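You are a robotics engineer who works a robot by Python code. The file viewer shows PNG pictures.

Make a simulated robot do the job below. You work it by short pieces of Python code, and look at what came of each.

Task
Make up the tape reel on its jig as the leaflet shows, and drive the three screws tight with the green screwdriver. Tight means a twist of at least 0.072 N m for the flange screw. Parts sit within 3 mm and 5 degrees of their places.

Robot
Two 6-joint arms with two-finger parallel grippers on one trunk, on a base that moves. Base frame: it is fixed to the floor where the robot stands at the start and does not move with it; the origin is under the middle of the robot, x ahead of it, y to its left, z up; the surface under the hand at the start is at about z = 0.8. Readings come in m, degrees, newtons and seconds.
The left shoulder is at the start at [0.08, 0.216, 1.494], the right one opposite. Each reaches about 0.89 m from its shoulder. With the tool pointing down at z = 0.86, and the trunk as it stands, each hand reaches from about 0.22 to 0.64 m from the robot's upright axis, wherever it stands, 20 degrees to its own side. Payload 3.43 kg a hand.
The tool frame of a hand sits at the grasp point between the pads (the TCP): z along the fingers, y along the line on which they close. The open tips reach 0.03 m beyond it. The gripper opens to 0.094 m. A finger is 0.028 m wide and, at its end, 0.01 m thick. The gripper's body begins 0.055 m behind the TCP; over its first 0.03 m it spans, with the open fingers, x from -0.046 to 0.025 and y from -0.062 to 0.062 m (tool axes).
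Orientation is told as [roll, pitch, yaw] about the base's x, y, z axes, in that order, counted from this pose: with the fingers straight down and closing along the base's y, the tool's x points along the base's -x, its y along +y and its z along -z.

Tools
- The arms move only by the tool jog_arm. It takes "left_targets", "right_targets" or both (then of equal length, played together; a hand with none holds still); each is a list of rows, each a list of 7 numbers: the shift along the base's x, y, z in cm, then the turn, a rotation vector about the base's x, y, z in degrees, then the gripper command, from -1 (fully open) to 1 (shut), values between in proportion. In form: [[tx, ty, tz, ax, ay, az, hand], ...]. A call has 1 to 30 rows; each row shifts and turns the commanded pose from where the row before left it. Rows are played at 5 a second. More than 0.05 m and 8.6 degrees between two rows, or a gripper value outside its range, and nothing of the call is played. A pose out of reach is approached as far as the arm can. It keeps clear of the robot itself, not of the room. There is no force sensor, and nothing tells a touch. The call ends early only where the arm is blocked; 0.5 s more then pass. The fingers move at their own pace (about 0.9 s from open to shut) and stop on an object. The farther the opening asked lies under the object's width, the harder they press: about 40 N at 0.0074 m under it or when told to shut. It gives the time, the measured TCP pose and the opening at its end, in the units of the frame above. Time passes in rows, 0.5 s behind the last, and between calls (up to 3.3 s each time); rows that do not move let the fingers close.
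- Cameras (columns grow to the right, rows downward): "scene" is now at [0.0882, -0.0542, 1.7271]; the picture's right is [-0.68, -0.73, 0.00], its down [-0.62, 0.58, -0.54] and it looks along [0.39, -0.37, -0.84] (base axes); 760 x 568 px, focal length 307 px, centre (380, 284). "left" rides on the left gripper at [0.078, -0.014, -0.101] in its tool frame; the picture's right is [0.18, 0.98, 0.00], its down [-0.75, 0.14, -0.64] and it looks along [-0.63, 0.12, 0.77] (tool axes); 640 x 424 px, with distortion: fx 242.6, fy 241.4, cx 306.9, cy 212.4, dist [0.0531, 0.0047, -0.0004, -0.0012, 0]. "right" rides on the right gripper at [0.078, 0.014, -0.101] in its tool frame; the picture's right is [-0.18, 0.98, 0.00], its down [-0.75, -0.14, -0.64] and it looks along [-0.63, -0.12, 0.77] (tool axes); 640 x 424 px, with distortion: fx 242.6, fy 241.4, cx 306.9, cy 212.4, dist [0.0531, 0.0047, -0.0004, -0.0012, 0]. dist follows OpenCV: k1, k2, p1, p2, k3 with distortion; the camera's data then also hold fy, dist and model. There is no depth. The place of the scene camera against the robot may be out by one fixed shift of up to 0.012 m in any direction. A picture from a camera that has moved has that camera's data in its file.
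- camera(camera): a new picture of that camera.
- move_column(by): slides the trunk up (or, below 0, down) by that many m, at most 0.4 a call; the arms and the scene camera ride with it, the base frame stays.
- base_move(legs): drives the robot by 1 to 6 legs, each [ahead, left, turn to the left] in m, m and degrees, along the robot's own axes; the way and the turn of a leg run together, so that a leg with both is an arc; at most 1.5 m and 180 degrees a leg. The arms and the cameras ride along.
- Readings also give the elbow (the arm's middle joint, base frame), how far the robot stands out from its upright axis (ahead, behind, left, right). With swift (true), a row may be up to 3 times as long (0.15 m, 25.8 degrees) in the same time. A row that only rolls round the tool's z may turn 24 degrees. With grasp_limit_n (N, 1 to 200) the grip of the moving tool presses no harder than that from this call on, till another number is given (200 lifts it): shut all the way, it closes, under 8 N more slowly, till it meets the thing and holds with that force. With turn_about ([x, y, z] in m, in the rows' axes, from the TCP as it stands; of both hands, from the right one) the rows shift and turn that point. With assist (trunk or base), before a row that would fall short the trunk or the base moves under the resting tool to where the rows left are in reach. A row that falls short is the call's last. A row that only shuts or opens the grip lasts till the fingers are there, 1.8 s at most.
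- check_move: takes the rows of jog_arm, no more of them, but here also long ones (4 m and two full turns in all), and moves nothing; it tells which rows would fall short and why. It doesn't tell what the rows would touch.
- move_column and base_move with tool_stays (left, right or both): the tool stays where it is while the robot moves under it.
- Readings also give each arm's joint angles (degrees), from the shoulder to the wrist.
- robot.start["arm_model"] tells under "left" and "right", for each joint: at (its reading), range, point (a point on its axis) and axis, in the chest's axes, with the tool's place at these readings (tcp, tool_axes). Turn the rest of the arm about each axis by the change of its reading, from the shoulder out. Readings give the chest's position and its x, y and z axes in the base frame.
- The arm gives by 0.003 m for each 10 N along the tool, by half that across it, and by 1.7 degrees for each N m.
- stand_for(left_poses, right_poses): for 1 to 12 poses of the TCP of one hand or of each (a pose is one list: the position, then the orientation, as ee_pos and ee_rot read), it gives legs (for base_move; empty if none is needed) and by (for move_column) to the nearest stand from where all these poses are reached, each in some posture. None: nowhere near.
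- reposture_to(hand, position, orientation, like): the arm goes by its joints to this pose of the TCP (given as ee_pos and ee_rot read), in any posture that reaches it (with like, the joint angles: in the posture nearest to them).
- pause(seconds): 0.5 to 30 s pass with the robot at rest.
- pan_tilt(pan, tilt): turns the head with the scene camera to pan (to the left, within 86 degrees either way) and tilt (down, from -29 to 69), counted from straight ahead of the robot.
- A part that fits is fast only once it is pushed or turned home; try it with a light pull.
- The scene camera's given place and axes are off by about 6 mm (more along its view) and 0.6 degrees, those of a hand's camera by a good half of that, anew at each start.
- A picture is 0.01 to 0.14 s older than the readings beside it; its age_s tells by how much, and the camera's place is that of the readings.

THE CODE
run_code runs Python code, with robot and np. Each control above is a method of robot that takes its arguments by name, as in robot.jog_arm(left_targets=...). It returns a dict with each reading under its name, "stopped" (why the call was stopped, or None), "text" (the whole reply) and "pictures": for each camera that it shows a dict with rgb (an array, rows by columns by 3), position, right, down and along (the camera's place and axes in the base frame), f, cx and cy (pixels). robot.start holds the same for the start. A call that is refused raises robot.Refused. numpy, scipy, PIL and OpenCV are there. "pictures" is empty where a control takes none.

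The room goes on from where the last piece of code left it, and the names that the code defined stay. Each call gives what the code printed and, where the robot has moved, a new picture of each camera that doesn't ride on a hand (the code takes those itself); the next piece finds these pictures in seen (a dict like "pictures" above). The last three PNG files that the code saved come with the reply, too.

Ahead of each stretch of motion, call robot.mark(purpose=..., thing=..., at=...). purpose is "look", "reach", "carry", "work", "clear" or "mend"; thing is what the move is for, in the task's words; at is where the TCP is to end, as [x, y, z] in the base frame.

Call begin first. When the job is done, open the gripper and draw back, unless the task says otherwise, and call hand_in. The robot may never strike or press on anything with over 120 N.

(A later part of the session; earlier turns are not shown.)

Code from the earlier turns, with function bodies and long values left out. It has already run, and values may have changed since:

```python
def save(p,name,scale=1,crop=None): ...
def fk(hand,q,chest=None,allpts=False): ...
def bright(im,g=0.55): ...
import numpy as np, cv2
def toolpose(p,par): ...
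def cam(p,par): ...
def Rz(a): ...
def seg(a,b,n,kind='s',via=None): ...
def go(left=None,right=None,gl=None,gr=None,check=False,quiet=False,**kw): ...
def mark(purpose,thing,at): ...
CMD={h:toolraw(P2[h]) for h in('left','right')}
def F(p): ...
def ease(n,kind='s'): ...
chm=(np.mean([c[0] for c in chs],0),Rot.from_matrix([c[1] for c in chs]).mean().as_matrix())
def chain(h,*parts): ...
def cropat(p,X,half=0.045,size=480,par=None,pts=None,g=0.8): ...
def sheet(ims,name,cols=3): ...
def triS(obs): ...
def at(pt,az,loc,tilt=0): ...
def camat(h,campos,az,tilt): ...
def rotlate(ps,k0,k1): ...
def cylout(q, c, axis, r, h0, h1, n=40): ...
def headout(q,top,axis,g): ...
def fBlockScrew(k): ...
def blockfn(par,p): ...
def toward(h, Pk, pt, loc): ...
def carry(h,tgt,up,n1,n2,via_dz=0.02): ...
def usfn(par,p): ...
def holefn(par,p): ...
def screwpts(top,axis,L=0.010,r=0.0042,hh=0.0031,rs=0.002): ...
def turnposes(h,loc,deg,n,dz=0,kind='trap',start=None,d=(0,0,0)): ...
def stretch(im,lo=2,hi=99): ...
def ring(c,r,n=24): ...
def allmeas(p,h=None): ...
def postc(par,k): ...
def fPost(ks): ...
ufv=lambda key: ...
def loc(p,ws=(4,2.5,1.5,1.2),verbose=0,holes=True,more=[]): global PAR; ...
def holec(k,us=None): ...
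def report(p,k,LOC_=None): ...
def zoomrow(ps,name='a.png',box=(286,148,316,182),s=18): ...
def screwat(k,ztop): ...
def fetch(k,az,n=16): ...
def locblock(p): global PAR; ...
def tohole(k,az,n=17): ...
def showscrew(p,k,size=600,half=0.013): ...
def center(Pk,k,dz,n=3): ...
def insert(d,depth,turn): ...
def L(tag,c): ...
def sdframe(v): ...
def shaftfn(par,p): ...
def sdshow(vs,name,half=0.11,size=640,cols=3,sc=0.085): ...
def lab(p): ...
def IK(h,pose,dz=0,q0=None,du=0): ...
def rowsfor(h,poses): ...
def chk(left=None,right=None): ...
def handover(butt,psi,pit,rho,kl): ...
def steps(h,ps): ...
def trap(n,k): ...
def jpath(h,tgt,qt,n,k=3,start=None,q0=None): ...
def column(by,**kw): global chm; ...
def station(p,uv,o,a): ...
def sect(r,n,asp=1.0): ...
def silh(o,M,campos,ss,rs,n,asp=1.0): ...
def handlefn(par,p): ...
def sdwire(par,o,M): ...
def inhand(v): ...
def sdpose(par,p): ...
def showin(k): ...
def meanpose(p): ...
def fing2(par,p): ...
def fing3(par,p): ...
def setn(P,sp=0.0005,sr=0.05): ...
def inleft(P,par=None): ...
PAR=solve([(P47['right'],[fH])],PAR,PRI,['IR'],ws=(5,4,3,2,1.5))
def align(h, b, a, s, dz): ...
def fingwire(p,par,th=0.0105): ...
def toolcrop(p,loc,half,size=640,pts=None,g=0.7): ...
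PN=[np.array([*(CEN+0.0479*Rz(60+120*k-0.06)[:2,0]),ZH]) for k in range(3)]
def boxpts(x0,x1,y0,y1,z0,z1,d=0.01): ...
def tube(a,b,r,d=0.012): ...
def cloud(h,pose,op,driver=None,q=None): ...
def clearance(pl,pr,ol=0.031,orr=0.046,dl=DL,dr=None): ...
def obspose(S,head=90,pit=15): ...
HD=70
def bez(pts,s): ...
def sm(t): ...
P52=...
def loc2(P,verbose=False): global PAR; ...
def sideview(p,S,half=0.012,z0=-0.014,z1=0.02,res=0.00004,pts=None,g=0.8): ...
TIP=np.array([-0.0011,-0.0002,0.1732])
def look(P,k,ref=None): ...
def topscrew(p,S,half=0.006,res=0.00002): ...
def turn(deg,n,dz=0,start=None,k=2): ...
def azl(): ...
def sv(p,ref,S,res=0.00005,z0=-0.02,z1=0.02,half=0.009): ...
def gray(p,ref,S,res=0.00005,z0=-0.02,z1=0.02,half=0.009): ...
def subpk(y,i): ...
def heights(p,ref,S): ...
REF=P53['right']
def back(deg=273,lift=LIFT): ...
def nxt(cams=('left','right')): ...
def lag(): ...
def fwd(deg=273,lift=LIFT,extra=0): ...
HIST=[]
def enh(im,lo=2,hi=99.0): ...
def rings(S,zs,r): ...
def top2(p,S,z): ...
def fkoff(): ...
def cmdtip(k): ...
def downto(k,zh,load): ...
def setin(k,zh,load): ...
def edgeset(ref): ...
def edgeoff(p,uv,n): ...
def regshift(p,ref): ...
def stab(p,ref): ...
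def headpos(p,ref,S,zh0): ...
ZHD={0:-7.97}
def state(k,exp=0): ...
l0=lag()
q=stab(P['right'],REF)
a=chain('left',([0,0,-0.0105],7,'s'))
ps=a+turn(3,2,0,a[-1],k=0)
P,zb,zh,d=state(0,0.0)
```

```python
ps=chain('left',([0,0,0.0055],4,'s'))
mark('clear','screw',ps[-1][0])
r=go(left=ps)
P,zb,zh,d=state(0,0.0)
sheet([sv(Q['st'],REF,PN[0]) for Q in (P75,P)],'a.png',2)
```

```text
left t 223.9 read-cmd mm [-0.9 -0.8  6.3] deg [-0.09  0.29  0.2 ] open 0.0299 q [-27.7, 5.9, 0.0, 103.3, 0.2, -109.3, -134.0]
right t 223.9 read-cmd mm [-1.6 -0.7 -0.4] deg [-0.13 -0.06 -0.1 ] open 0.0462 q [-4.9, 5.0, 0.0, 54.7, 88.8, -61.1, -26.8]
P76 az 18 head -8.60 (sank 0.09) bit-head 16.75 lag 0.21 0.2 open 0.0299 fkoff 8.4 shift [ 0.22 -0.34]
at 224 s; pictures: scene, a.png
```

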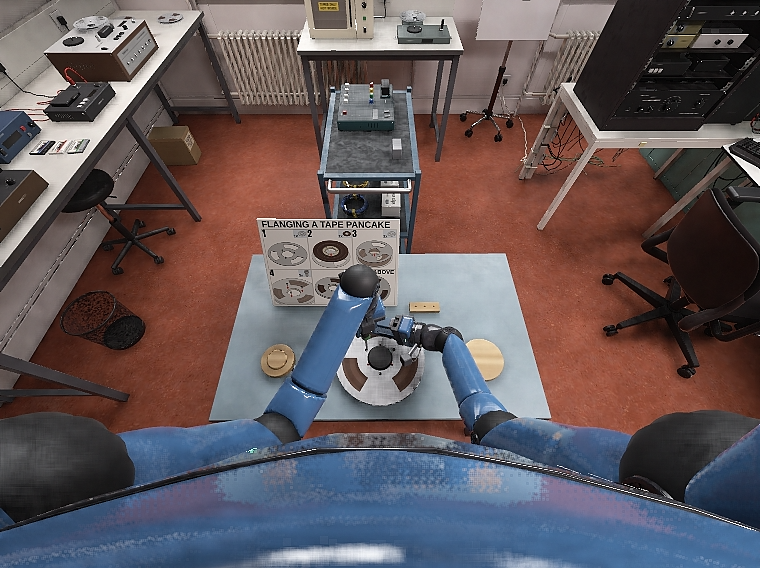

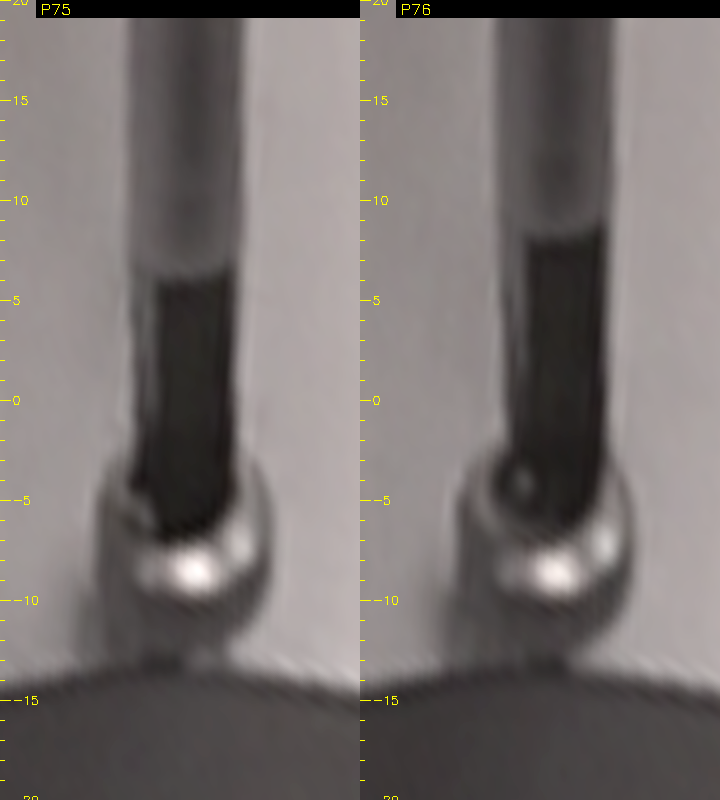

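```python
CMD['left']=(CMD['left'][0]+[0,0,0.0044],Rz(0.3)@CMD['left'][1])
def hop(k,az1,n=16,h=0.007):
    p,M=CMD['left']; t0=p+M@TIP; t1=PN[k]+np.array([-0.0007,0,h-0.0015]); deg=(az1-azl())%360
    if deg<100: deg+=360
    pl=[]; a=[(p+[0,0,0.012*s],M) for s in (0.3,0.7,1.0)]; t0=t0+[0,0,0.012]
    for s,sr in zip(ease(n),trap(n,3)):
        t=bez([t0,t0+[0,0,0.012],t1+[0,0,0.013],t1],s); N=Rz(deg*sr)@M; pl.append((t-N@TIP,N))
    R1=obspose(PN[k],HD); pr=[CMD['right']]*3+seg(CMD['right'],R1,n,'s')
    return a+pl,pr
pl,pr=hop(1,255)
print(steps('left',pl),steps('right',pr)); print([round(((p+M@TIP)[2])*1000) for p,M in pl]); clearance(pl[::3],pr[::3]); print(chk(pl,pr))
```

```text
[ 1.2 18.2] [0.8 0. ]
[838, 843, 847, 847, 848, 849, 851, 853, 854, 856, 856, 856, 855, 853, 852, 850, 848, 847, 847]
0 hands 31 leaf 166 108 zmin 0.841 0.853 [ -27    5  103    0 -109 -133] [ -4   5  53  89 -61 -27] 
1 hands 33 leaf 168 109 zmin 0.850 0.853 [ -27    6  104    0 -110 -129] [ -4   5  53  89 -61 -27] 
2 hands 32 leaf 174 118 zmin 0.854 0.853 [ -28    5  105    0 -111  -87] [ -3   3  56  88 -62 -26] 
3 hands 36 leaf 197 134 zmin 0.859 0.853 [ -31    3  108    0 -112  -29] [ -2   0  60  87 -63 -26] 
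4 hands 41 leaf 226 153 zmin 0.858 0.853 [ -36    1  111    0 -113   29] [  0  -3  63  85 -65 -25] 
5 hands 38 leaf 239 168 zmin 0.853 0.853 [ -39    0  111    0 -112   87] [  2  -5  66  84 -67 -25] 
6 hands 34 leaf 239 174 zmin 0.850 0.853 [ -39    0  111    0 -111  114] [  3  -6  67  84 -68 -26] 
every row is in reach
at 224 s; pictures: scene
```

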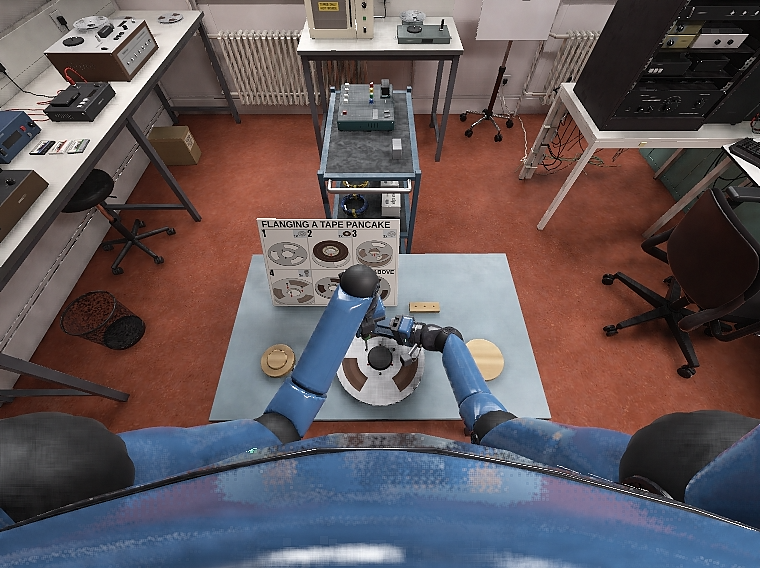

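```python
mark('carry','green screwdriver',pl[-1][0])
r=go(pl,pr,swift=True)
P=nxt(); look(P,1); print('fkoff',fkoff(),lag())
def overview(P,k):
    pp,M=toolpose(P['left'],PAR); tip=pp+M@TIP
    pts=np.vstack([ring(PN[k],0.0035),ring(PN[k]-[0,0,0.0042],0.0045),[PN[k]],tip+np.outer(np.arange(0,0.02,0.002),-M[:,2])])
    ptl=np.vstack([ring(PN[k]-[0,0,0.002],0.0045),tip+np.outer(np.arange(0.0,0.06,0.006),-M[:,2])])
    a=sideview(P['right'],PN[k],pts=pts,res=0.00004,z0=-0.014,z1=0.024)[:900,:600]; b=np.zeros((900,600,3),np.uint8); b[:600]=cropat(P['left'],PN[k],0.012,600,pts=ptl,g=0.9)[0]
    c=np.zeros((900,600,3),np.uint8); c[:600]=topscrew(P['right'],PN[k]-[0,0,0.0012],0.0045,0.000015)
    sheet([a,b,c],'a.png',3)
overview(P,1); save(P['right'],'b.png',2)
```

```text
left t 228.0 read-cmd mm [-0.2 -2.7  0.9] deg [ 0.29 -0.08  0.1 ] open 0.0299 q [-39.9, 0.6, 0.0, 111.6, -0.3, -112.5, 115.0]
right t 228.0 read-cmd mm [ 0.1 -0.4 -1.1] deg [-0.13 -0.06 -0.1 ] open 0.0462 q [3.2, -7.1, 0.0, 68.1, 84.3, -68.2, -25.9]
P77 left vision-cmd [-0.3  -1.88  1.08] deg [ 0.31 -0.    0.13]
P77 right vision-cmd [-0.55 -0.89 -1.31] deg [-0.13 -0.2  -0.06]
tip-screw [-0.99 -0.94  6.59] cmd tip [-0.7  0.   5.5]
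fkoff 0.002839575933588412 (np.float64(0.29), 0.1)
at 228 s; pictures: scene, a.png, b.png
```

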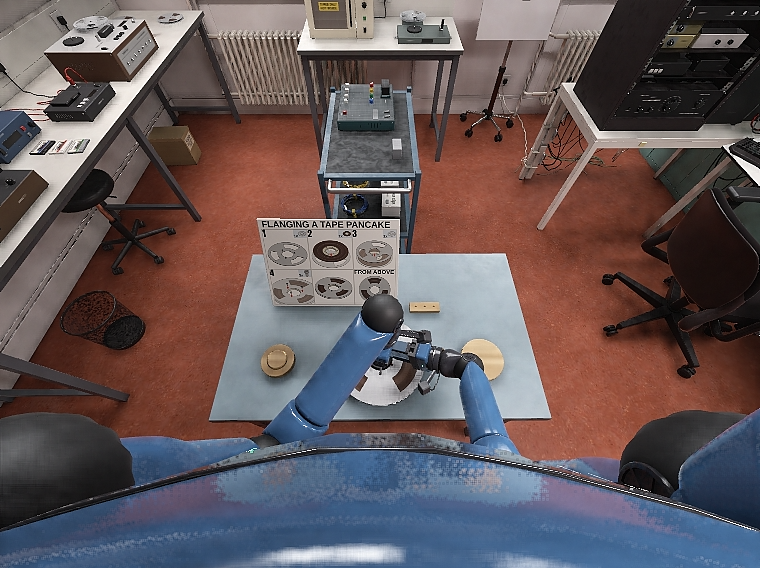

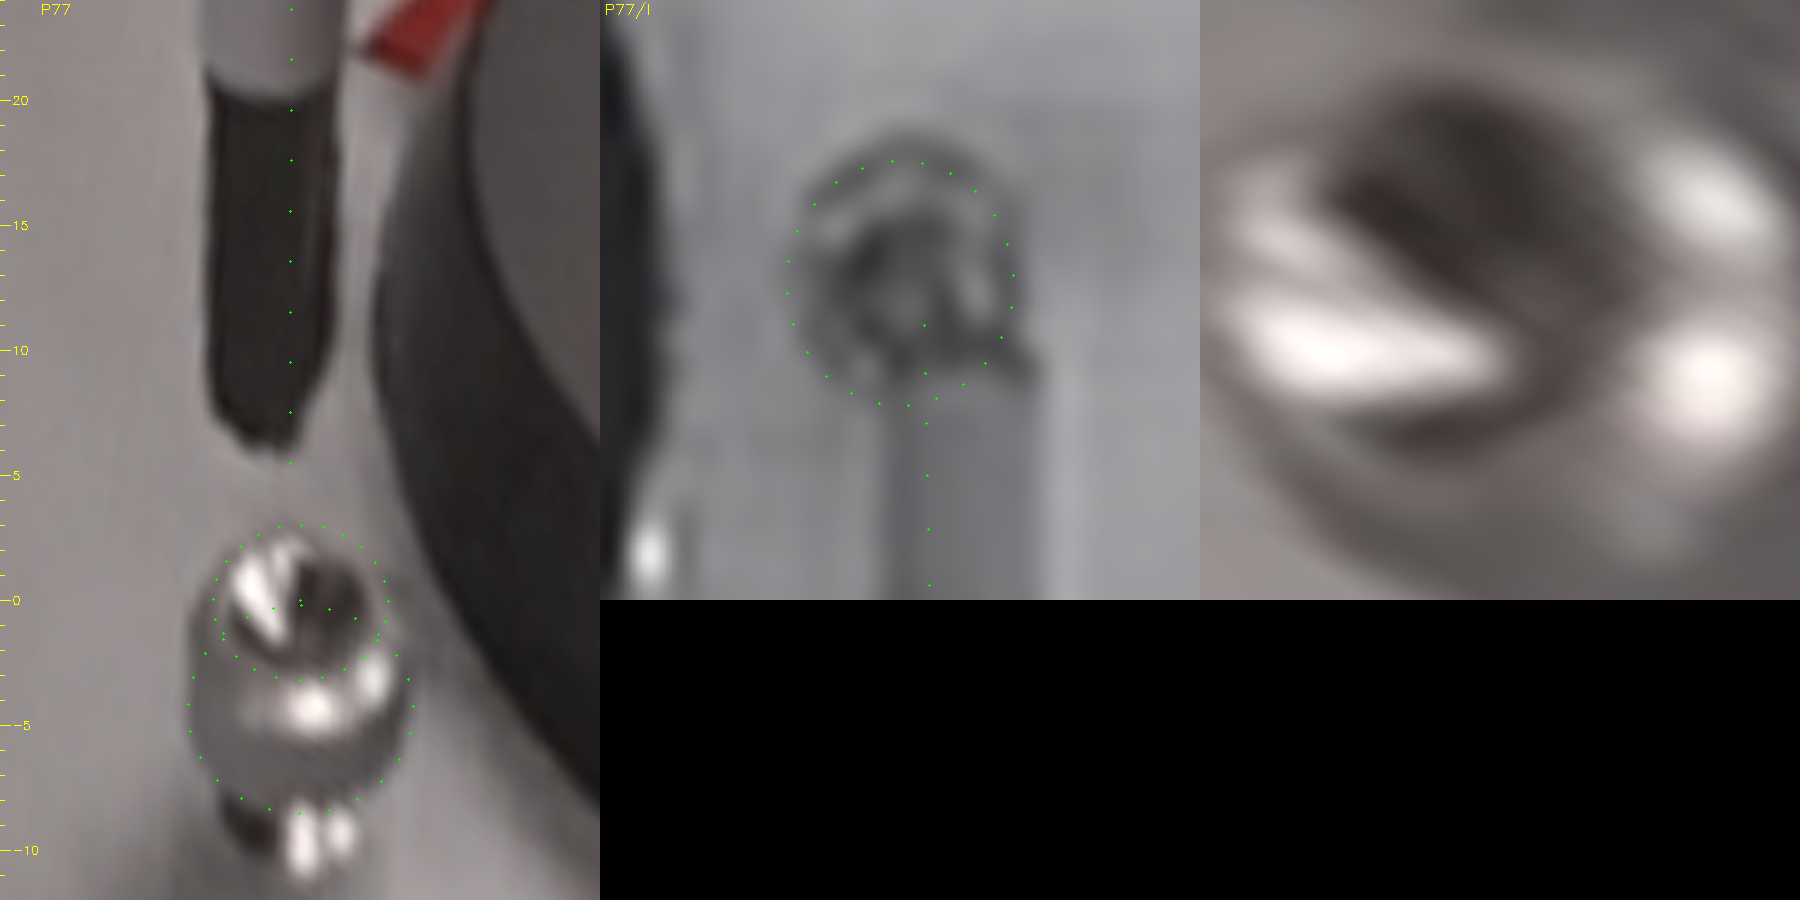

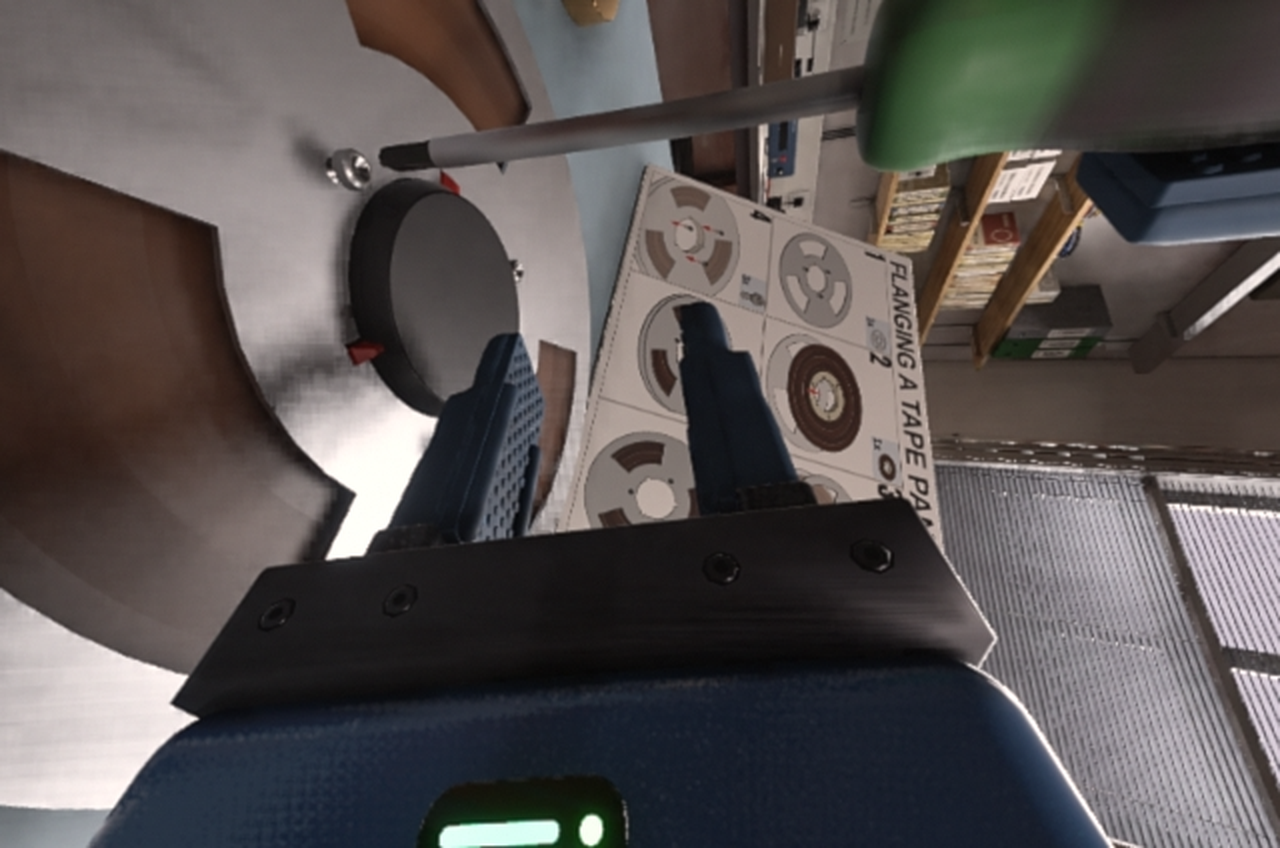

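```python
TIP=np.array([-0.0011,0.0010,0.1732])
REF=P['right']; ZHD[1]=headpos(REF,REF,PN[1],-4.3)[1]; Z0={0:-4.59,1:ZHD[1]}; print(ZHD)
a=turn(49,4,0,k=1); p,M=a[-1]; d=np.array([0.0014,-0.0005,0])
b=[(p+d*min(1,s*2)+[0,0,-0.0143*s],M) for s in (0.15,0.45,0.75,0.95,1.0)]
ps=a+b+turn(-28,4,0,b[-1],k=0)
mark('work','screw',ps[-1][0])
r=go(left=ps,quiet=True)
P,zb,zh,d=state(1,0.0); look(P,1)
sheet([sv(REF,REF,PN[1]),sv(P['st'],REF,PN[1])],'a.png',2)
```

```text
{0: np.float64(-8.6), 1: np.float64(-4.31)}
P78 az 276 head -4.36 (sank 0.05) bit-head 14.42 lag 0.56 0.3 open 0.0299 fkoff 6.3 shift [-0.01  0.52]
P78 left vision-cmd [-0.72 -1.04  4.16] deg [ 0.59 -0.21  0.35]
P78 right vision-cmd [-1.05 -0.52 -1.29] deg [-0.16 -0.21 -0.08]
tip-screw [-0.57  0.55 -4.62] cmd tip [-0.46 -0.19 -8.8 ]
at 231 s; pictures: scene, a.png
```

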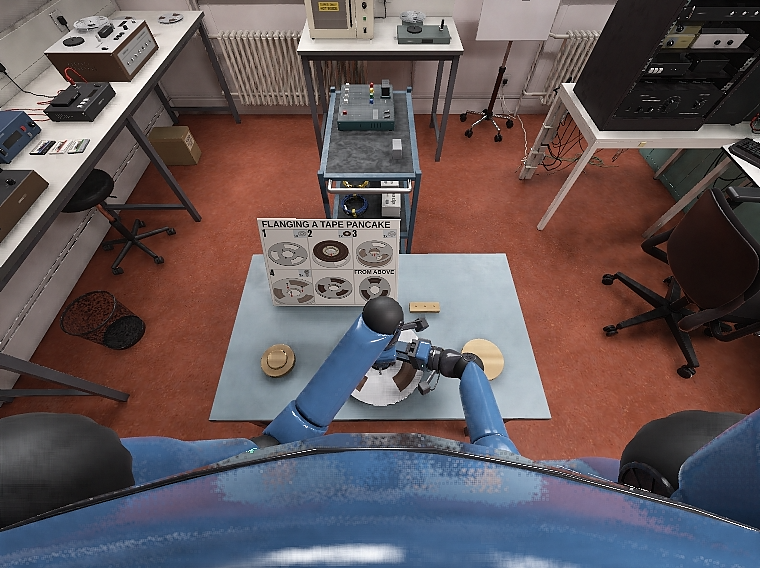

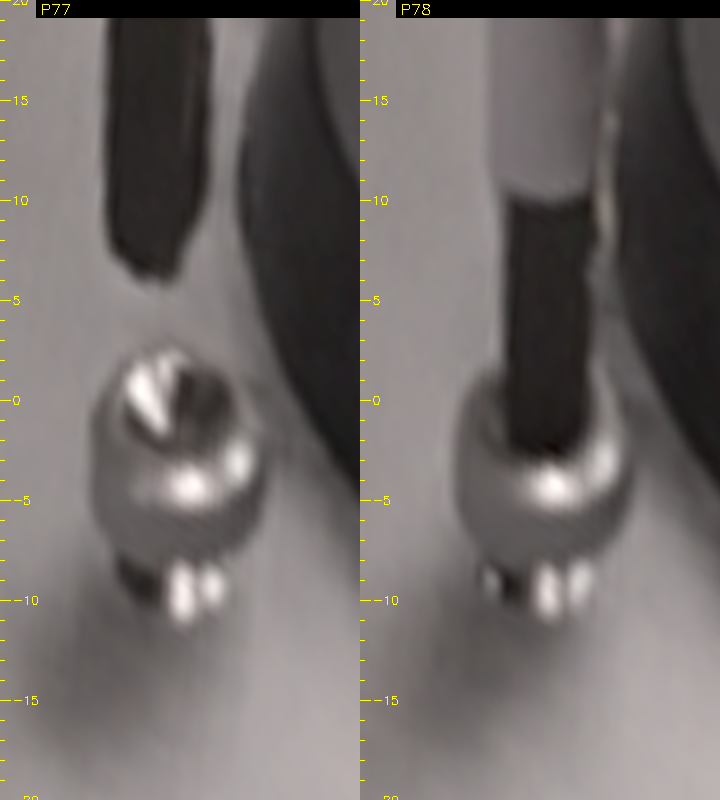

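```python
KZ=1.9
def runstrokes(k,first,nmax):
    shots=[]
    r=go(left=turn(-first,int(np.ceil(first/23.5))+2,-0.0008*first/360),quiet=True); P,zb,zh,d=state(k,0.8*first/360); shots.append(P)
    if r['stopped'] or not 14.1<zb-zh<14.95 or d<0.8*first/360-0.2: print('check'); return shots
    for i in range(nmax):
        if Z0[k]-ZHD[k]>3.35: break
        r=go(left=back(273,0.0092),quiet=True); off=fkoff()
        if r['stopped']: print(r['stopped']); break
        a=setin(k,ZHD[k],3.0); r=go(left=a+turn(-273,14,-0.0006,a[-1],k=2),quiet=True)
        P,zb,zh,d=state(k,0.6); shots.append(P); print('   unloaded %.1f load %.1f total %.2f'%(off*1000,(fkoff()-off)*1000,Z0[k]-zh))
        if r['stopped'] or not 14.1<zb-zh<14.95 or not 0.4<d<0.8: print('check'); break
    return shots
shots=runstrokes(1,298,2)
sheet([sv(Q['st'],REF,PN[1]) for Q in shots],'a.png',3)
```

```text
P79 az 338 head -4.89 (sank 0.53) bit-head 14.55 lag 0.39 0.3 open 0.0299 fkoff 6.2 shift [0.08 1.29]
P80 az 338 head -5.47 (sank 0.58) bit-head 14.65 lag 0.29 0.5 open 0.0299 fkoff 6.2 shift [0.02 1.18]
   unloaded 3.3 load 2.9 total 1.16
P81 az 338 head -5.92 (sank 0.45) bit-head 14.63 lag 0.29 0.2 open 0.0299 fkoff 5.9 shift [-0.03  1.14]
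   unloaded 2.9 load 2.9 total 1.61
at 250 s; pictures: scene, a.png
```

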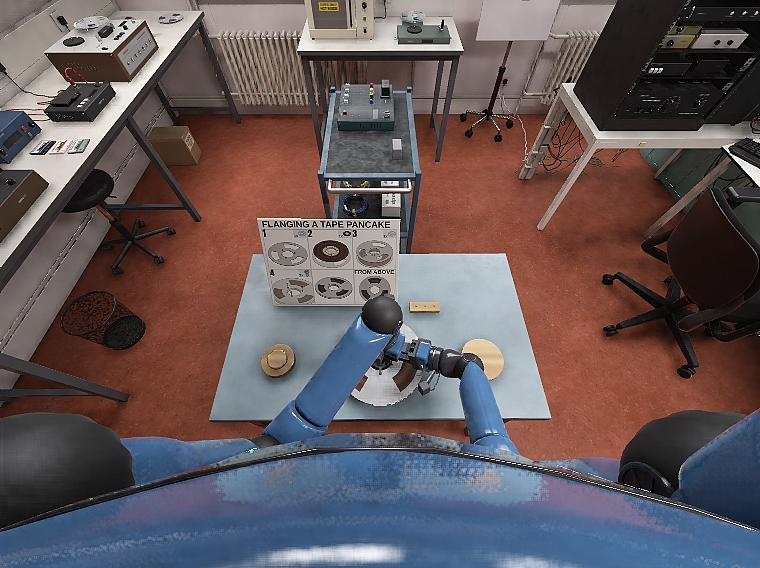

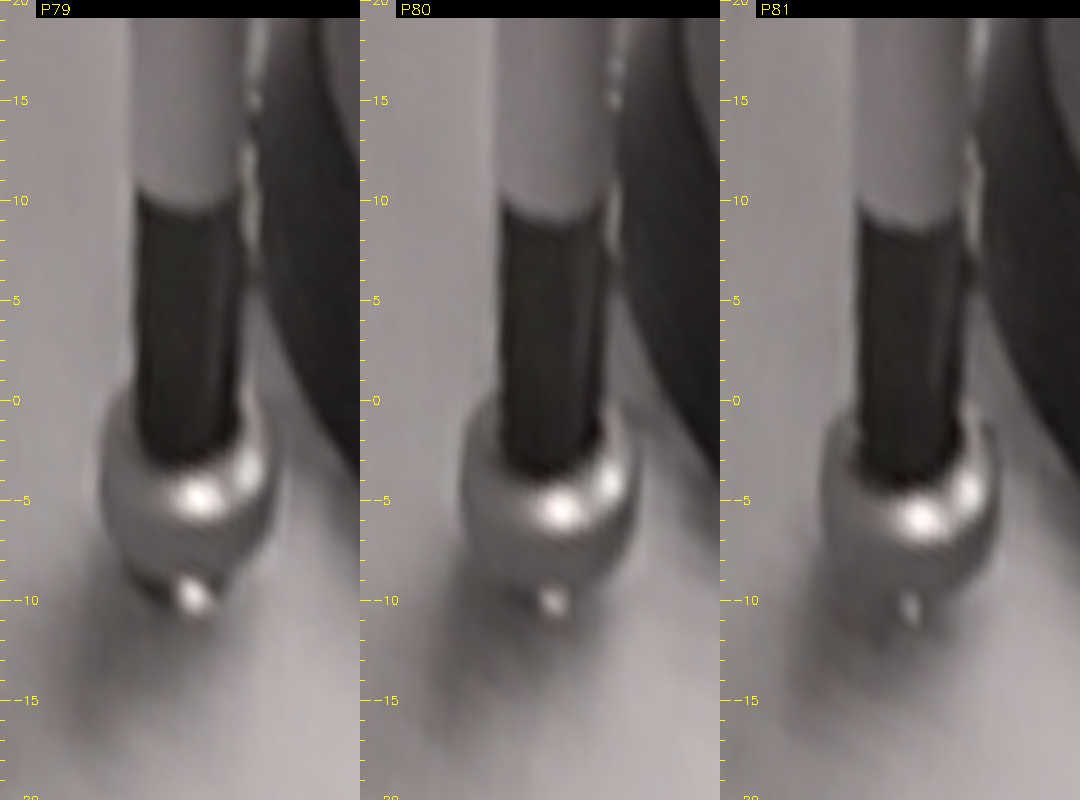

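```python
def more(k,n,lim=3.2):
    shots=[]
    for i in range(n):
        if Z0[k]-ZHD[k]>lim: break
        r=go(left=back(273,0.0092),quiet=True); off=fkoff()
        if r['stopped']: print(r['stopped']); break
        a=setin(k,ZHD[k],3.0); r=go(left=a+turn(-273,14,-0.0006,a[-1],k=2),quiet=True)
        P,zb,zh,d=state(k,0.6); shots.append(P); print('   unloaded %.1f load %.1f total %.2f'%(off*1000,(fkoff()-off)*1000,Z0[k]-zh))
        if r['stopped'] or not 14.1<zb-zh<14.95 or not 0.35<d<0.85: print('check'); break
    return shots
shots=more(1,3)
sheet([sv(Q['st'],REF,PN[1]) for Q in shots],'a.png',3)
```

```text
P82 az 338 head -6.48 (sank 0.56) bit-head 6.43 lag 0.49 0.3 open 0.0298 fkoff 8.4 shift [-0.02  1.45]
   unloaded 2.7 load 5.7 total 2.17
check
at 258 s; pictures: scene, a.png
```

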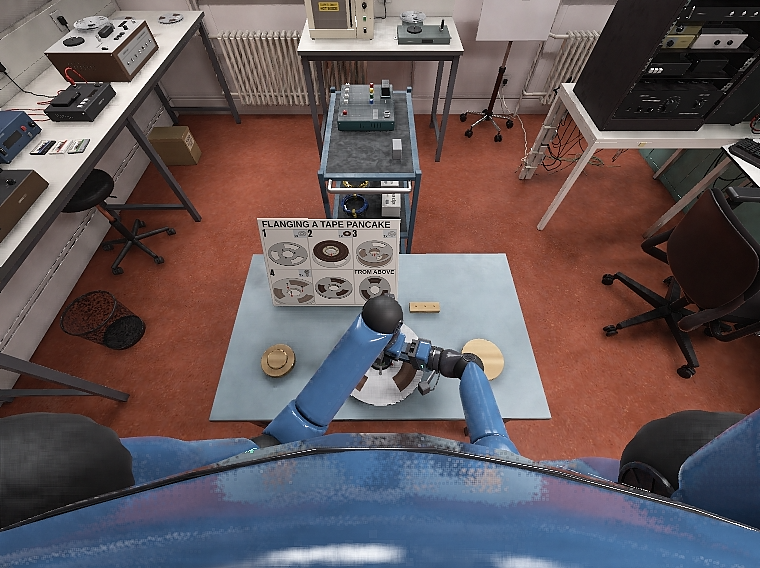

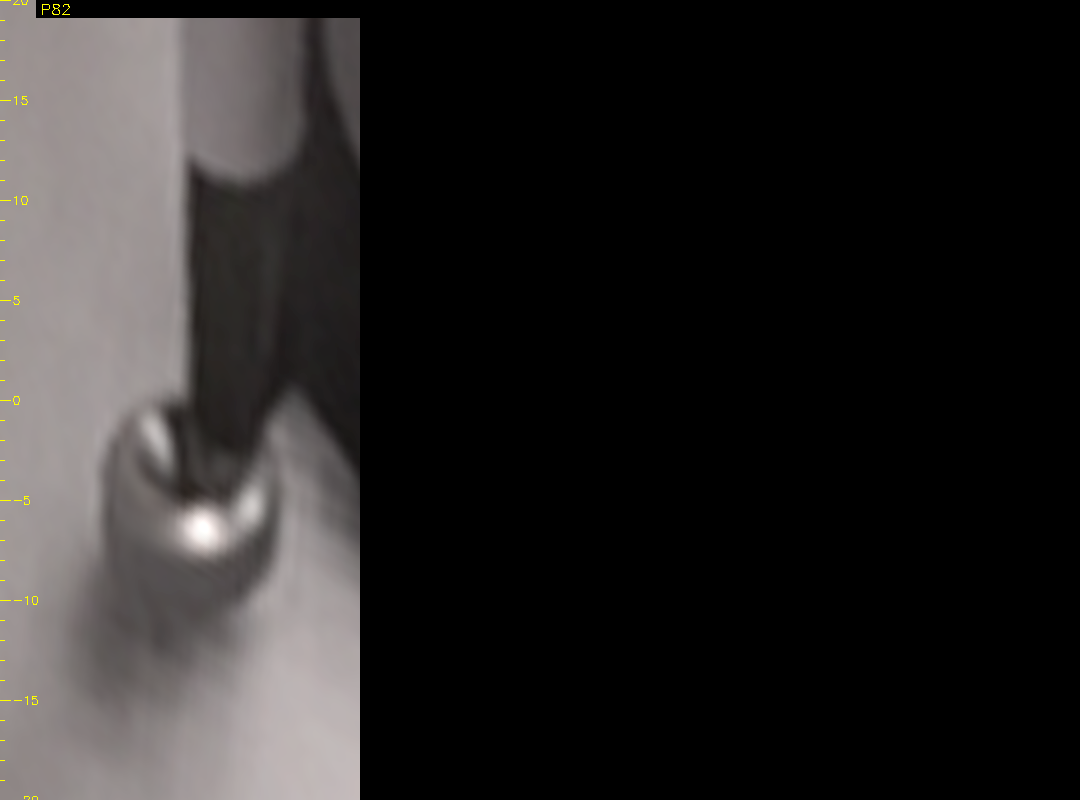

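```python
for Q in (P79,P80,P81,P82): look(Q,1)
r=go(left=back(273,0.0095),quiet=True); off=fkoff()
P=nxt(); look(P,1); overview(P,1); print(off,lag())
```

```text
P79 left vision-cmd [-0.68 -0.48  4.14] deg [0.38 0.02 0.38]
P79 right vision-cmd [-1.54 -0.34 -1.28] deg [-0.13 -0.23 -0.08]
tip-screw [-1.21  0.47 -5.32] cmd tip [-0.46 -0.19 -9.46]
P80 left vision-cmd [ 0.06 -0.11  4.03] deg [0.25 0.17 0.45]
P80 right vision-cmd [-1.52 -0.41 -1.29] deg [-0.13 -0.24 -0.09]
tip-screw [-0.9   0.45 -5.84] cmd tip [-0.46 -0.19 -9.87]
P81 left vision-cmd [-0.71 -0.82  3.8 ] deg [ 0.66 -0.01  0.21]
P81 right vision-cmd [-1.53 -0.33 -1.27] deg [-0.13 -0.23 -0.09]
tip-screw [-1.15  0.97 -6.31] cmd tip [ -0.46  -0.19 -10.11]
P82 left vision-cmd [-0.04 -0.81  6.61] deg [ 0.78 -0.11  0.34]
P82 right vision-cmd [-1.68 -0.28 -1.2 ] deg [-0.14 -0.24 -0.09]
tip-screw [-0.17  1.35 -3.71] cmd tip [ -0.46  -0.19 -10.32]
P83 left vision-cmd [-0.47 -0.95  0.03] deg [ 0.2  -0.02  0.4 ]
P83 right vision-cmd [-0.96 -0.58 -1.54] deg [-0.12 -0.19 -0.05]
tip-screw [-0.87 -0.54 -0.78] cmd tip [-0.46 -0.19 -0.82]
0.0026207512505351804 (np.float64(0.46), 0.3)
at 261 s; pictures: scene, a.png
```

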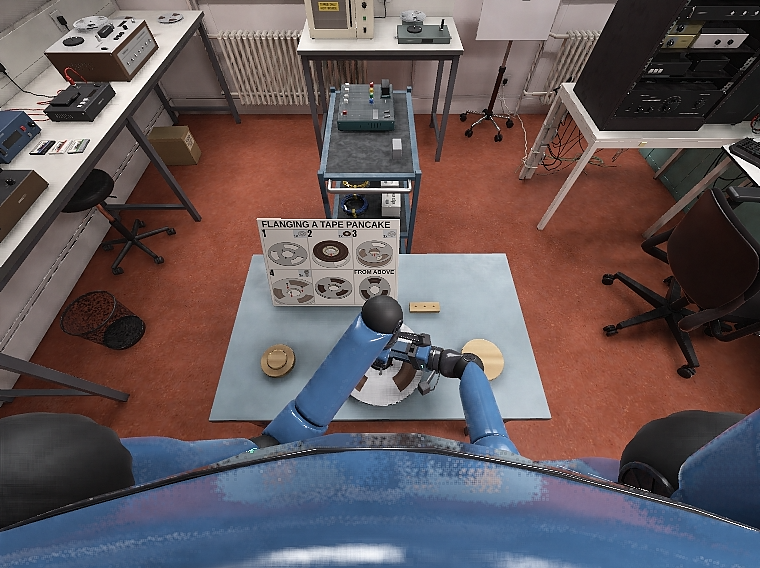

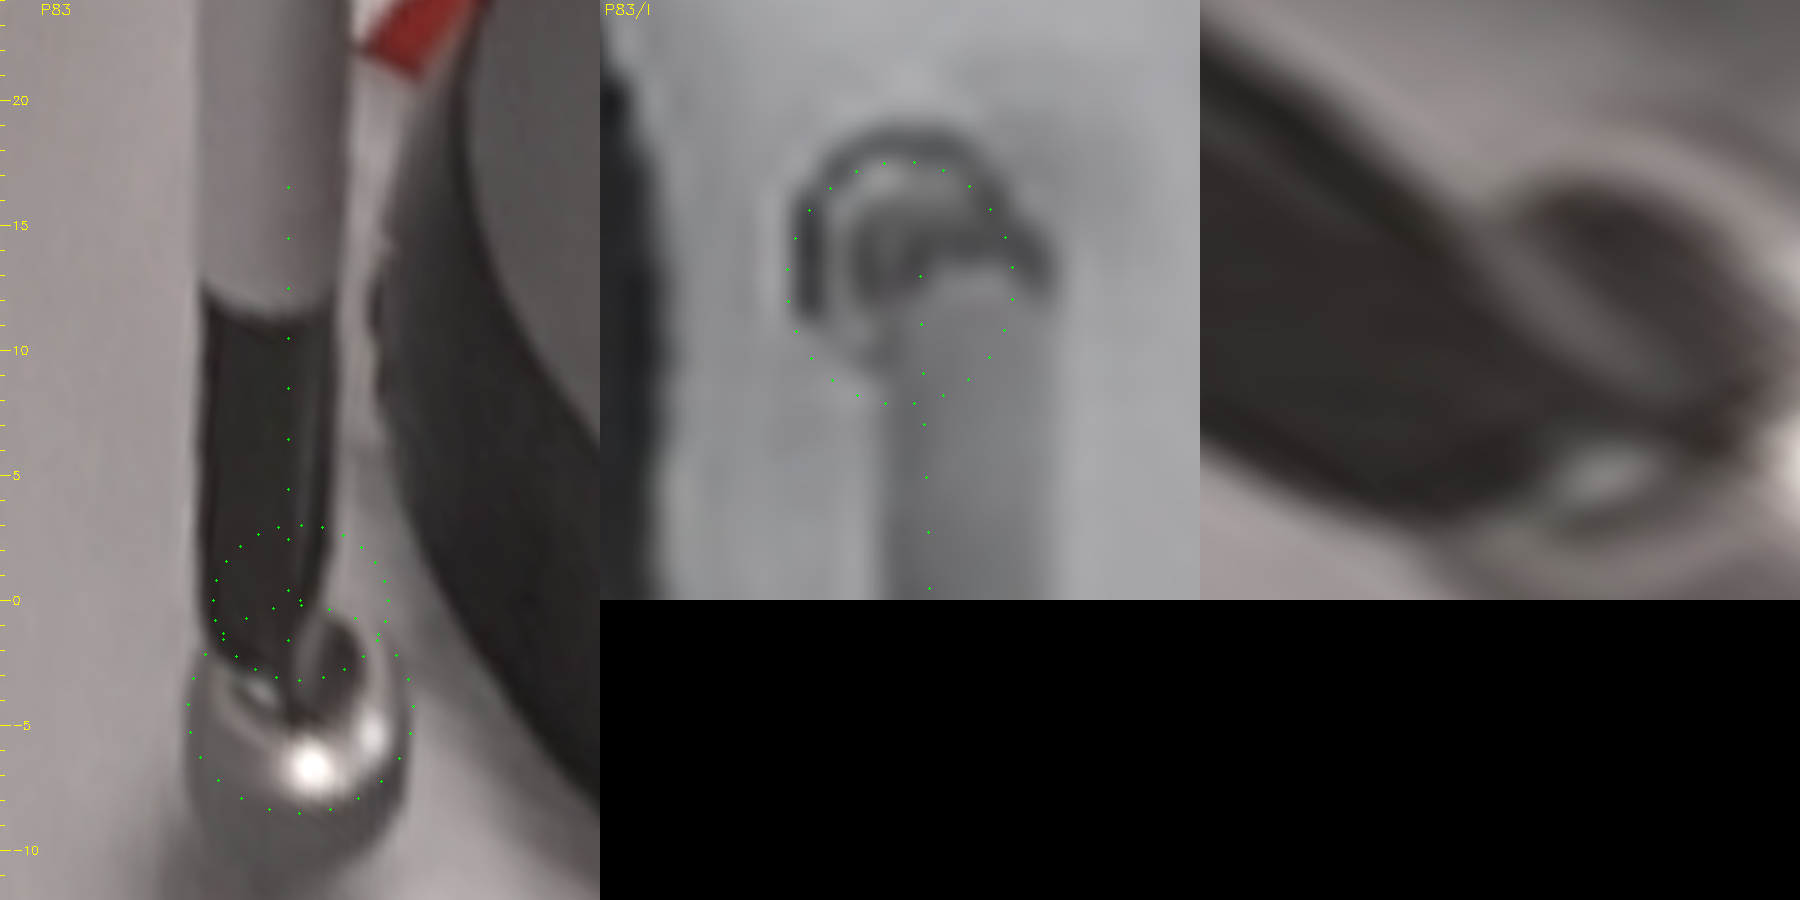

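```python
axl=[[0,0,z] for z in (0.1,0.12,0.14,0.16,0.1732)]
sq=[P52,P64,P77,P81,P82,P83]
def rawcrop(p,box=(270,85,355,255),s=5.5):
    im=np.ascontiguousarray(cv2.resize(bright(p['rgb'][box[1]:box[3],box[0]:box[2]],0.75),None,fx=s,fy=s,interpolation=cv2.INTER_CUBIC)); 
    for y in range(0,im.shape[0],50): cv2.line(im,(0,y),(8,y),(255,255,0),1)
    cv2.putText(im,p['tag'],(14,14),0,0.5,(255,255,0),1); return im
sheet([rawcrop(Q['left'],(280,85,350,255),4.5) for Q in sq],'a.png',6)
sheet([rawcrop(Q['left'],(297,88,325,140),11) for Q in sq],'b.png',6)
```

```text
at 261 s; pictures: a.png, b.png
```

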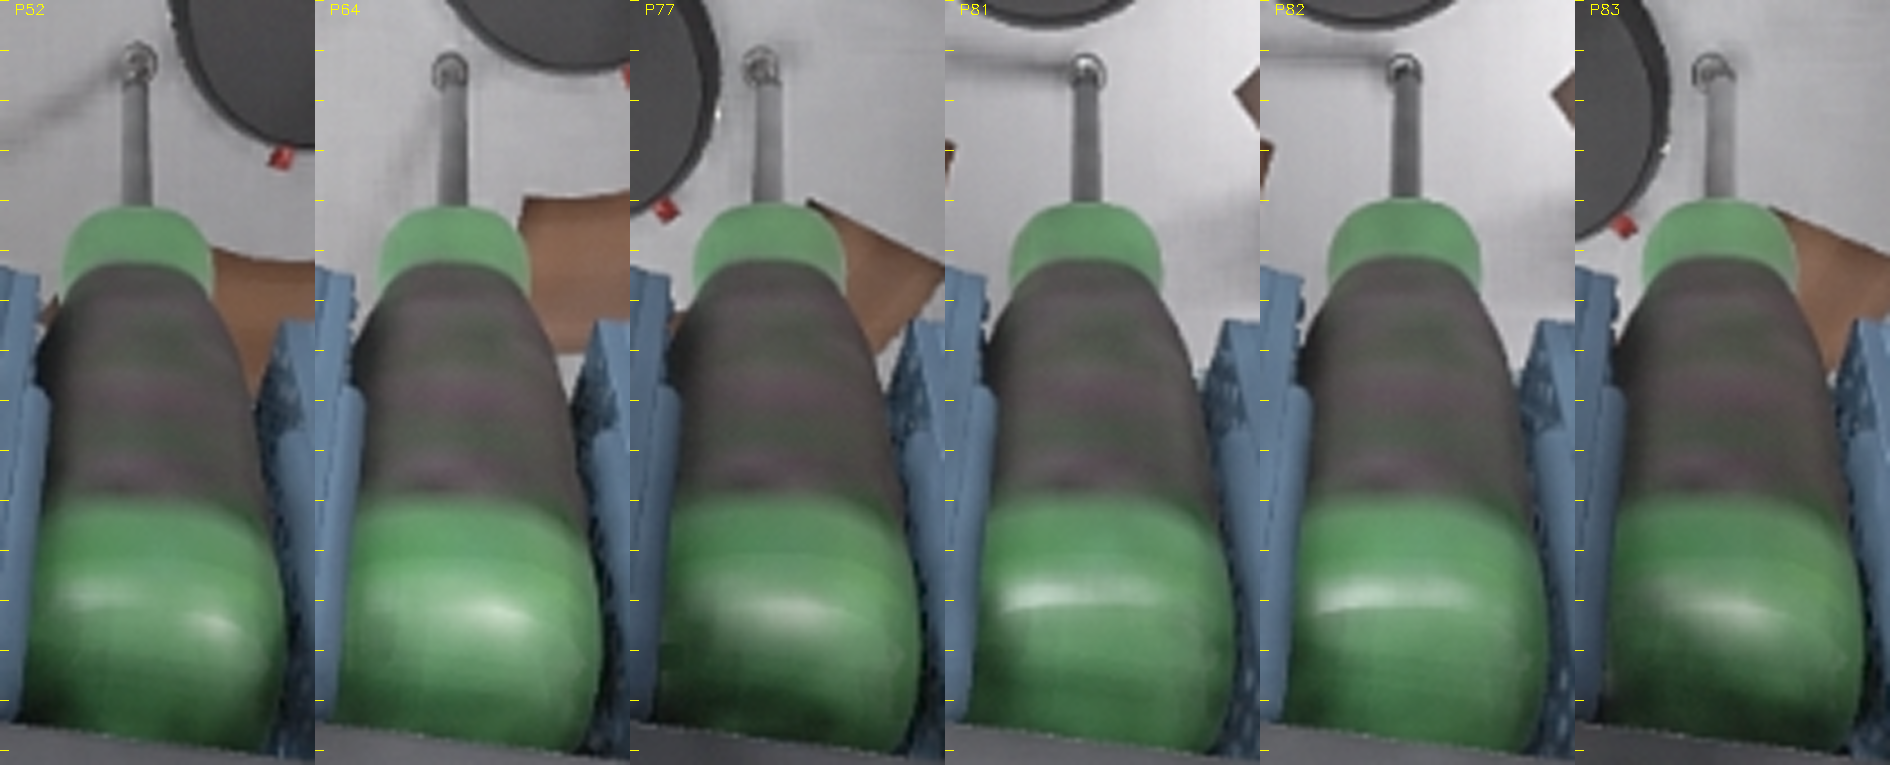

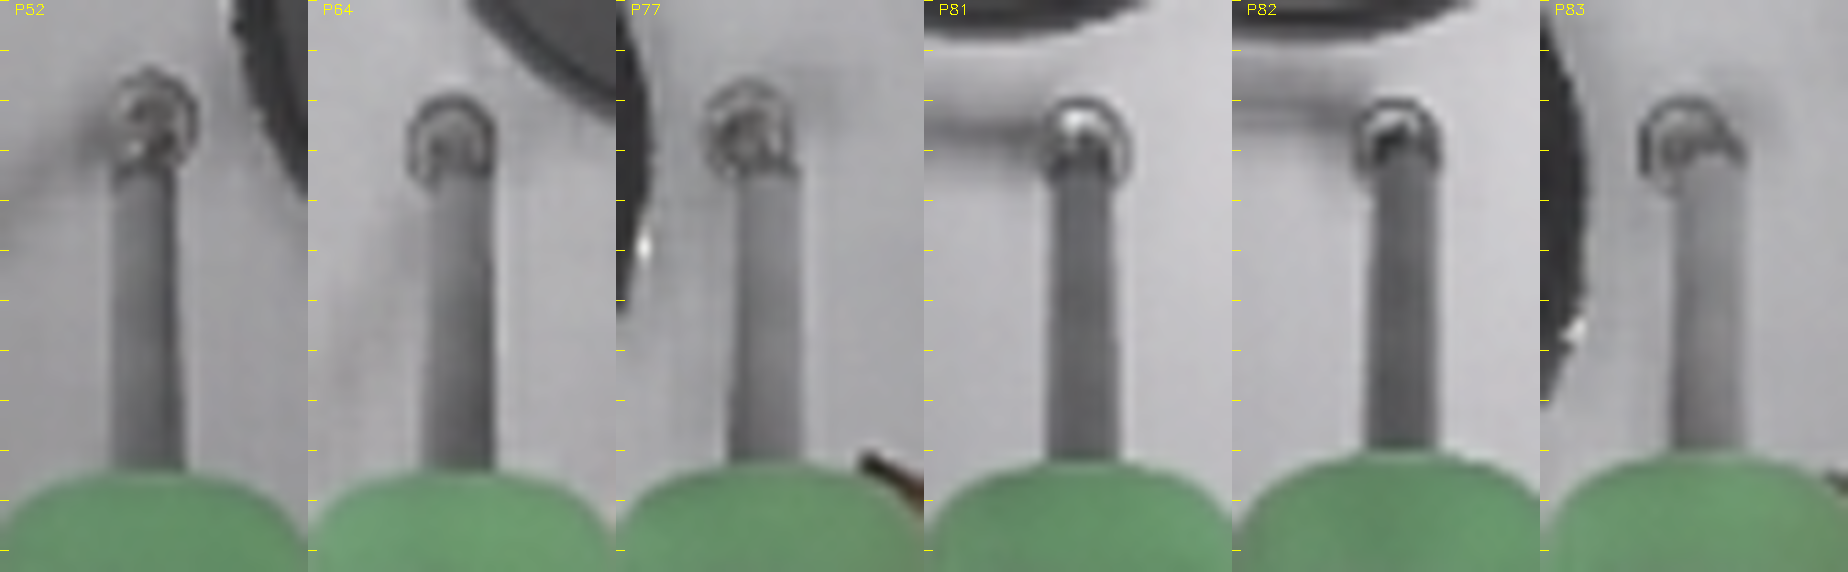

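```python
def fkz(P): rd=P['left']['rd']; return fk('left',rd['left_joint angles'],chm)[0][2]
def bitmatch(k,Pe,P):
    S=PN[k]; Ge=gray(Pe['st'],REF,S,z0=-0.02,z1=0.03); G=gray(P['st'],REF,S,z0=-0.02,z1=0.03)
    xe,ze=Pe['head']; i=int((30-(ze+14.55))/0.05); j=int(180+(xe-0.5)/0.05)
    T=Ge[i-55:i+55,j-72:j+42].astype(np.float32); W=G[max(0,i-330):i+90,:].astype(np.float32)
    C=cv2.matchTemplate(W,T,cv2.TM_CCOEFF_NORMED); _,mx,_,(bx,by)=cv2.minMaxLoc(C)
    return (bx-(j-72))*0.05,-((by+max(0,i-330))-(i-55))*0.05,mx
def hovermeas(k,Pe,P=None,upd_=True):
    global TIP
    P=P or nxt(); P['st']=stab(P['right'],REF)
    if 'head' not in Pe: Pe['head']=headpos(Pe['st'],REF,PN[k],[h for h in HIST if h[1]==Pe['right']['tag']][-1][3])
    hx,hz=headpos(P['st'],REF,PN[k],ZHD[k]); dx,dz,mx=bitmatch(k,Pe,P)
    lat=dx-(hx-Pe['head'][0]); dzf=(fkz(P)-fkz(Pe))*1000; alo=(dz-dzf)/0.82
    q=cam(REF,PAR); d=PN[k]-q['position']; d[2]=0; d/=np.linalg.norm(d); e=(lat*np.array([d[1],-d[0],0])+alo*d)/1000
    import io,contextlib
    with contextlib.redirect_stdout(io.StringIO()): loc2(P)
    pp,M=toolpose(P['left'],PAR); z=(pp+M@TIP)[2]; t=(np.array([*(PN[k]+e)[:2],z])-pp)@M
    print('   %s hover: lat %.2f along %.2f (match %.2f, rise %.1f) tip in hand'%(P['right']['tag'],lat,alo,mx,dzf),np.round(t[:2]*1000,1))
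    return e,t,mx,P
e,t,mx,_=hovermeas(1,P81,P83); print(e)
for Q in (P79,P80): hovermeas(1,P81,Q)
```

```text
P83 hover: lat -1.22 along -3.68 (match 0.99, rise 6.0) tip in hand [1.5 2.2]
[-0.0028718  -0.00260968 -0.        ]
   P79 hover: lat -0.06 along -0.01 (match 0.99, rise 1.0) tip in hand [0.1 1. ]
   P80 hover: lat 0.11 along -0.10 (match 1.00, rise 0.5) tip in hand [0.  1.2]
at 261 s; pictures: none, as the robot has not moved
```

```python
def goleft(ps):
    try: return go(left=ps,quiet=True)
    except robot.Refused as ex:
        return go(left=ps,quiet=True,swift=True)
def setin(k,zh,load,e=None):
    dz=downto(k,zh,load); p,M=CMD['left']; c=np.zeros(3) if e is None else -np.array([e[0],e[1],0])
    pre=[(p+c*0.6,M),(p+c,M)] if np.linalg.norm(c)>0.0012 else []
    return pre+[(p+c+[0,0,dz*s],M) for s in (0.35,0.75,0.97,1.0)]
TIP=np.array([0.0011,0.0020,0.1732])
a=setin(1,ZHD[1],2.0,np.array([-0.0027,-0.0023])); off=fkoff()
r=goleft(a+turn(-93,9,-0.0002,a[-1],k=1))
P,zb,zh,d=state(1,0.1); print('load',(fkoff()-off)*1000)
sheet([sv(Q['st'],REF,PN[1]) for Q in (P83,P)],'a.png',2)
```

```text
P84 az 158 head -6.72 (sank 0.24) bit-head 14.24 lag 0.29 0.1 open 0.0298 fkoff 4.6 shift [0.07 0.77]
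load 2.0016434577370124
at 265 s; pictures: scene, a.png
```

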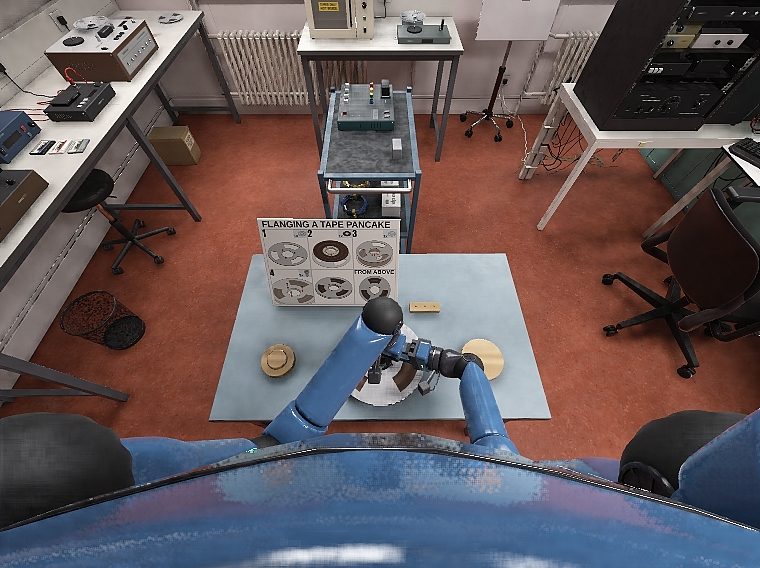

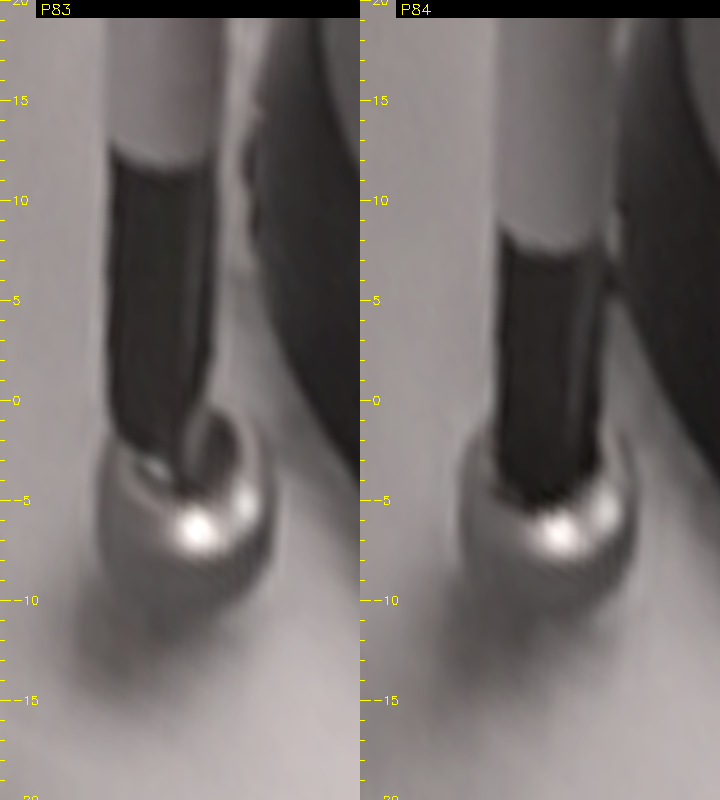

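```python
r=goleft(turn(-180,10,-0.0004)); P,zb,zh,d=state(1,0.4); shots=[P]; print('total',Z0[1]-zh)
def cycle(k,Pe,deg=273,load=2.0):
    global TIP
    r=goleft(back(273,0.0085)); off=fkoff()
    if r['stopped']: print(r['stopped']); return None
    e,t,mx,Ph=hovermeas(k,Pe)
    if mx<0.9 or np.linalg.norm(e)>0.005: print('odd hover'); return None
    TIP=np.r_[0.8*t[:2],TIP[2]]*[0.6,0.6,1]+TIP*[0.4,0.4,0]
    a=setin(k,ZHD[k],load,e); r=goleft(a+turn(-deg,int(np.ceil(deg/23.5))+2,-0.0008*deg/360,a[-1],k=2))
    P,zb,zh,d=state(k,0.8*deg/360); print('   unloaded %.1f load %.1f total %.2f'%(off*1000,(fkoff()-off)*1000,Z0[k]-zh))
    P['ok']=not r['stopped'] and 14.0<zb-zh<14.95 and abs(d-0.8*deg/360)<0.25; P['hov']=Ph
    return P
if 14.0<zb-zh<14.95:
    P=cycle(1,P)
    if P: shots+=[P['hov'],P]
sheet([sv(Q['st'],REF,PN[1]) for Q in shots],'a.png',3)
```

```text
P85 az 338 head -7.10 (sank 0.38) bit-head 14.53 lag 0.42 0.3 open 0.0298 fkoff 4.2 shift [0.07 0.43]
total 2.79
   P86 hover: lat 0.48 along -0.79 (match 0.99, rise 7.4) tip in hand [1.5 2.1]
P87 az 338 head -7.67 (sank 0.57) bit-head 14.65 lag 0.5 0.4 open 0.0298 fkoff 4.8 shift [0.07 0.42]
   unloaded 3.2 load 1.7 total 3.36
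at 275 s; pictures: scene, a.png
```

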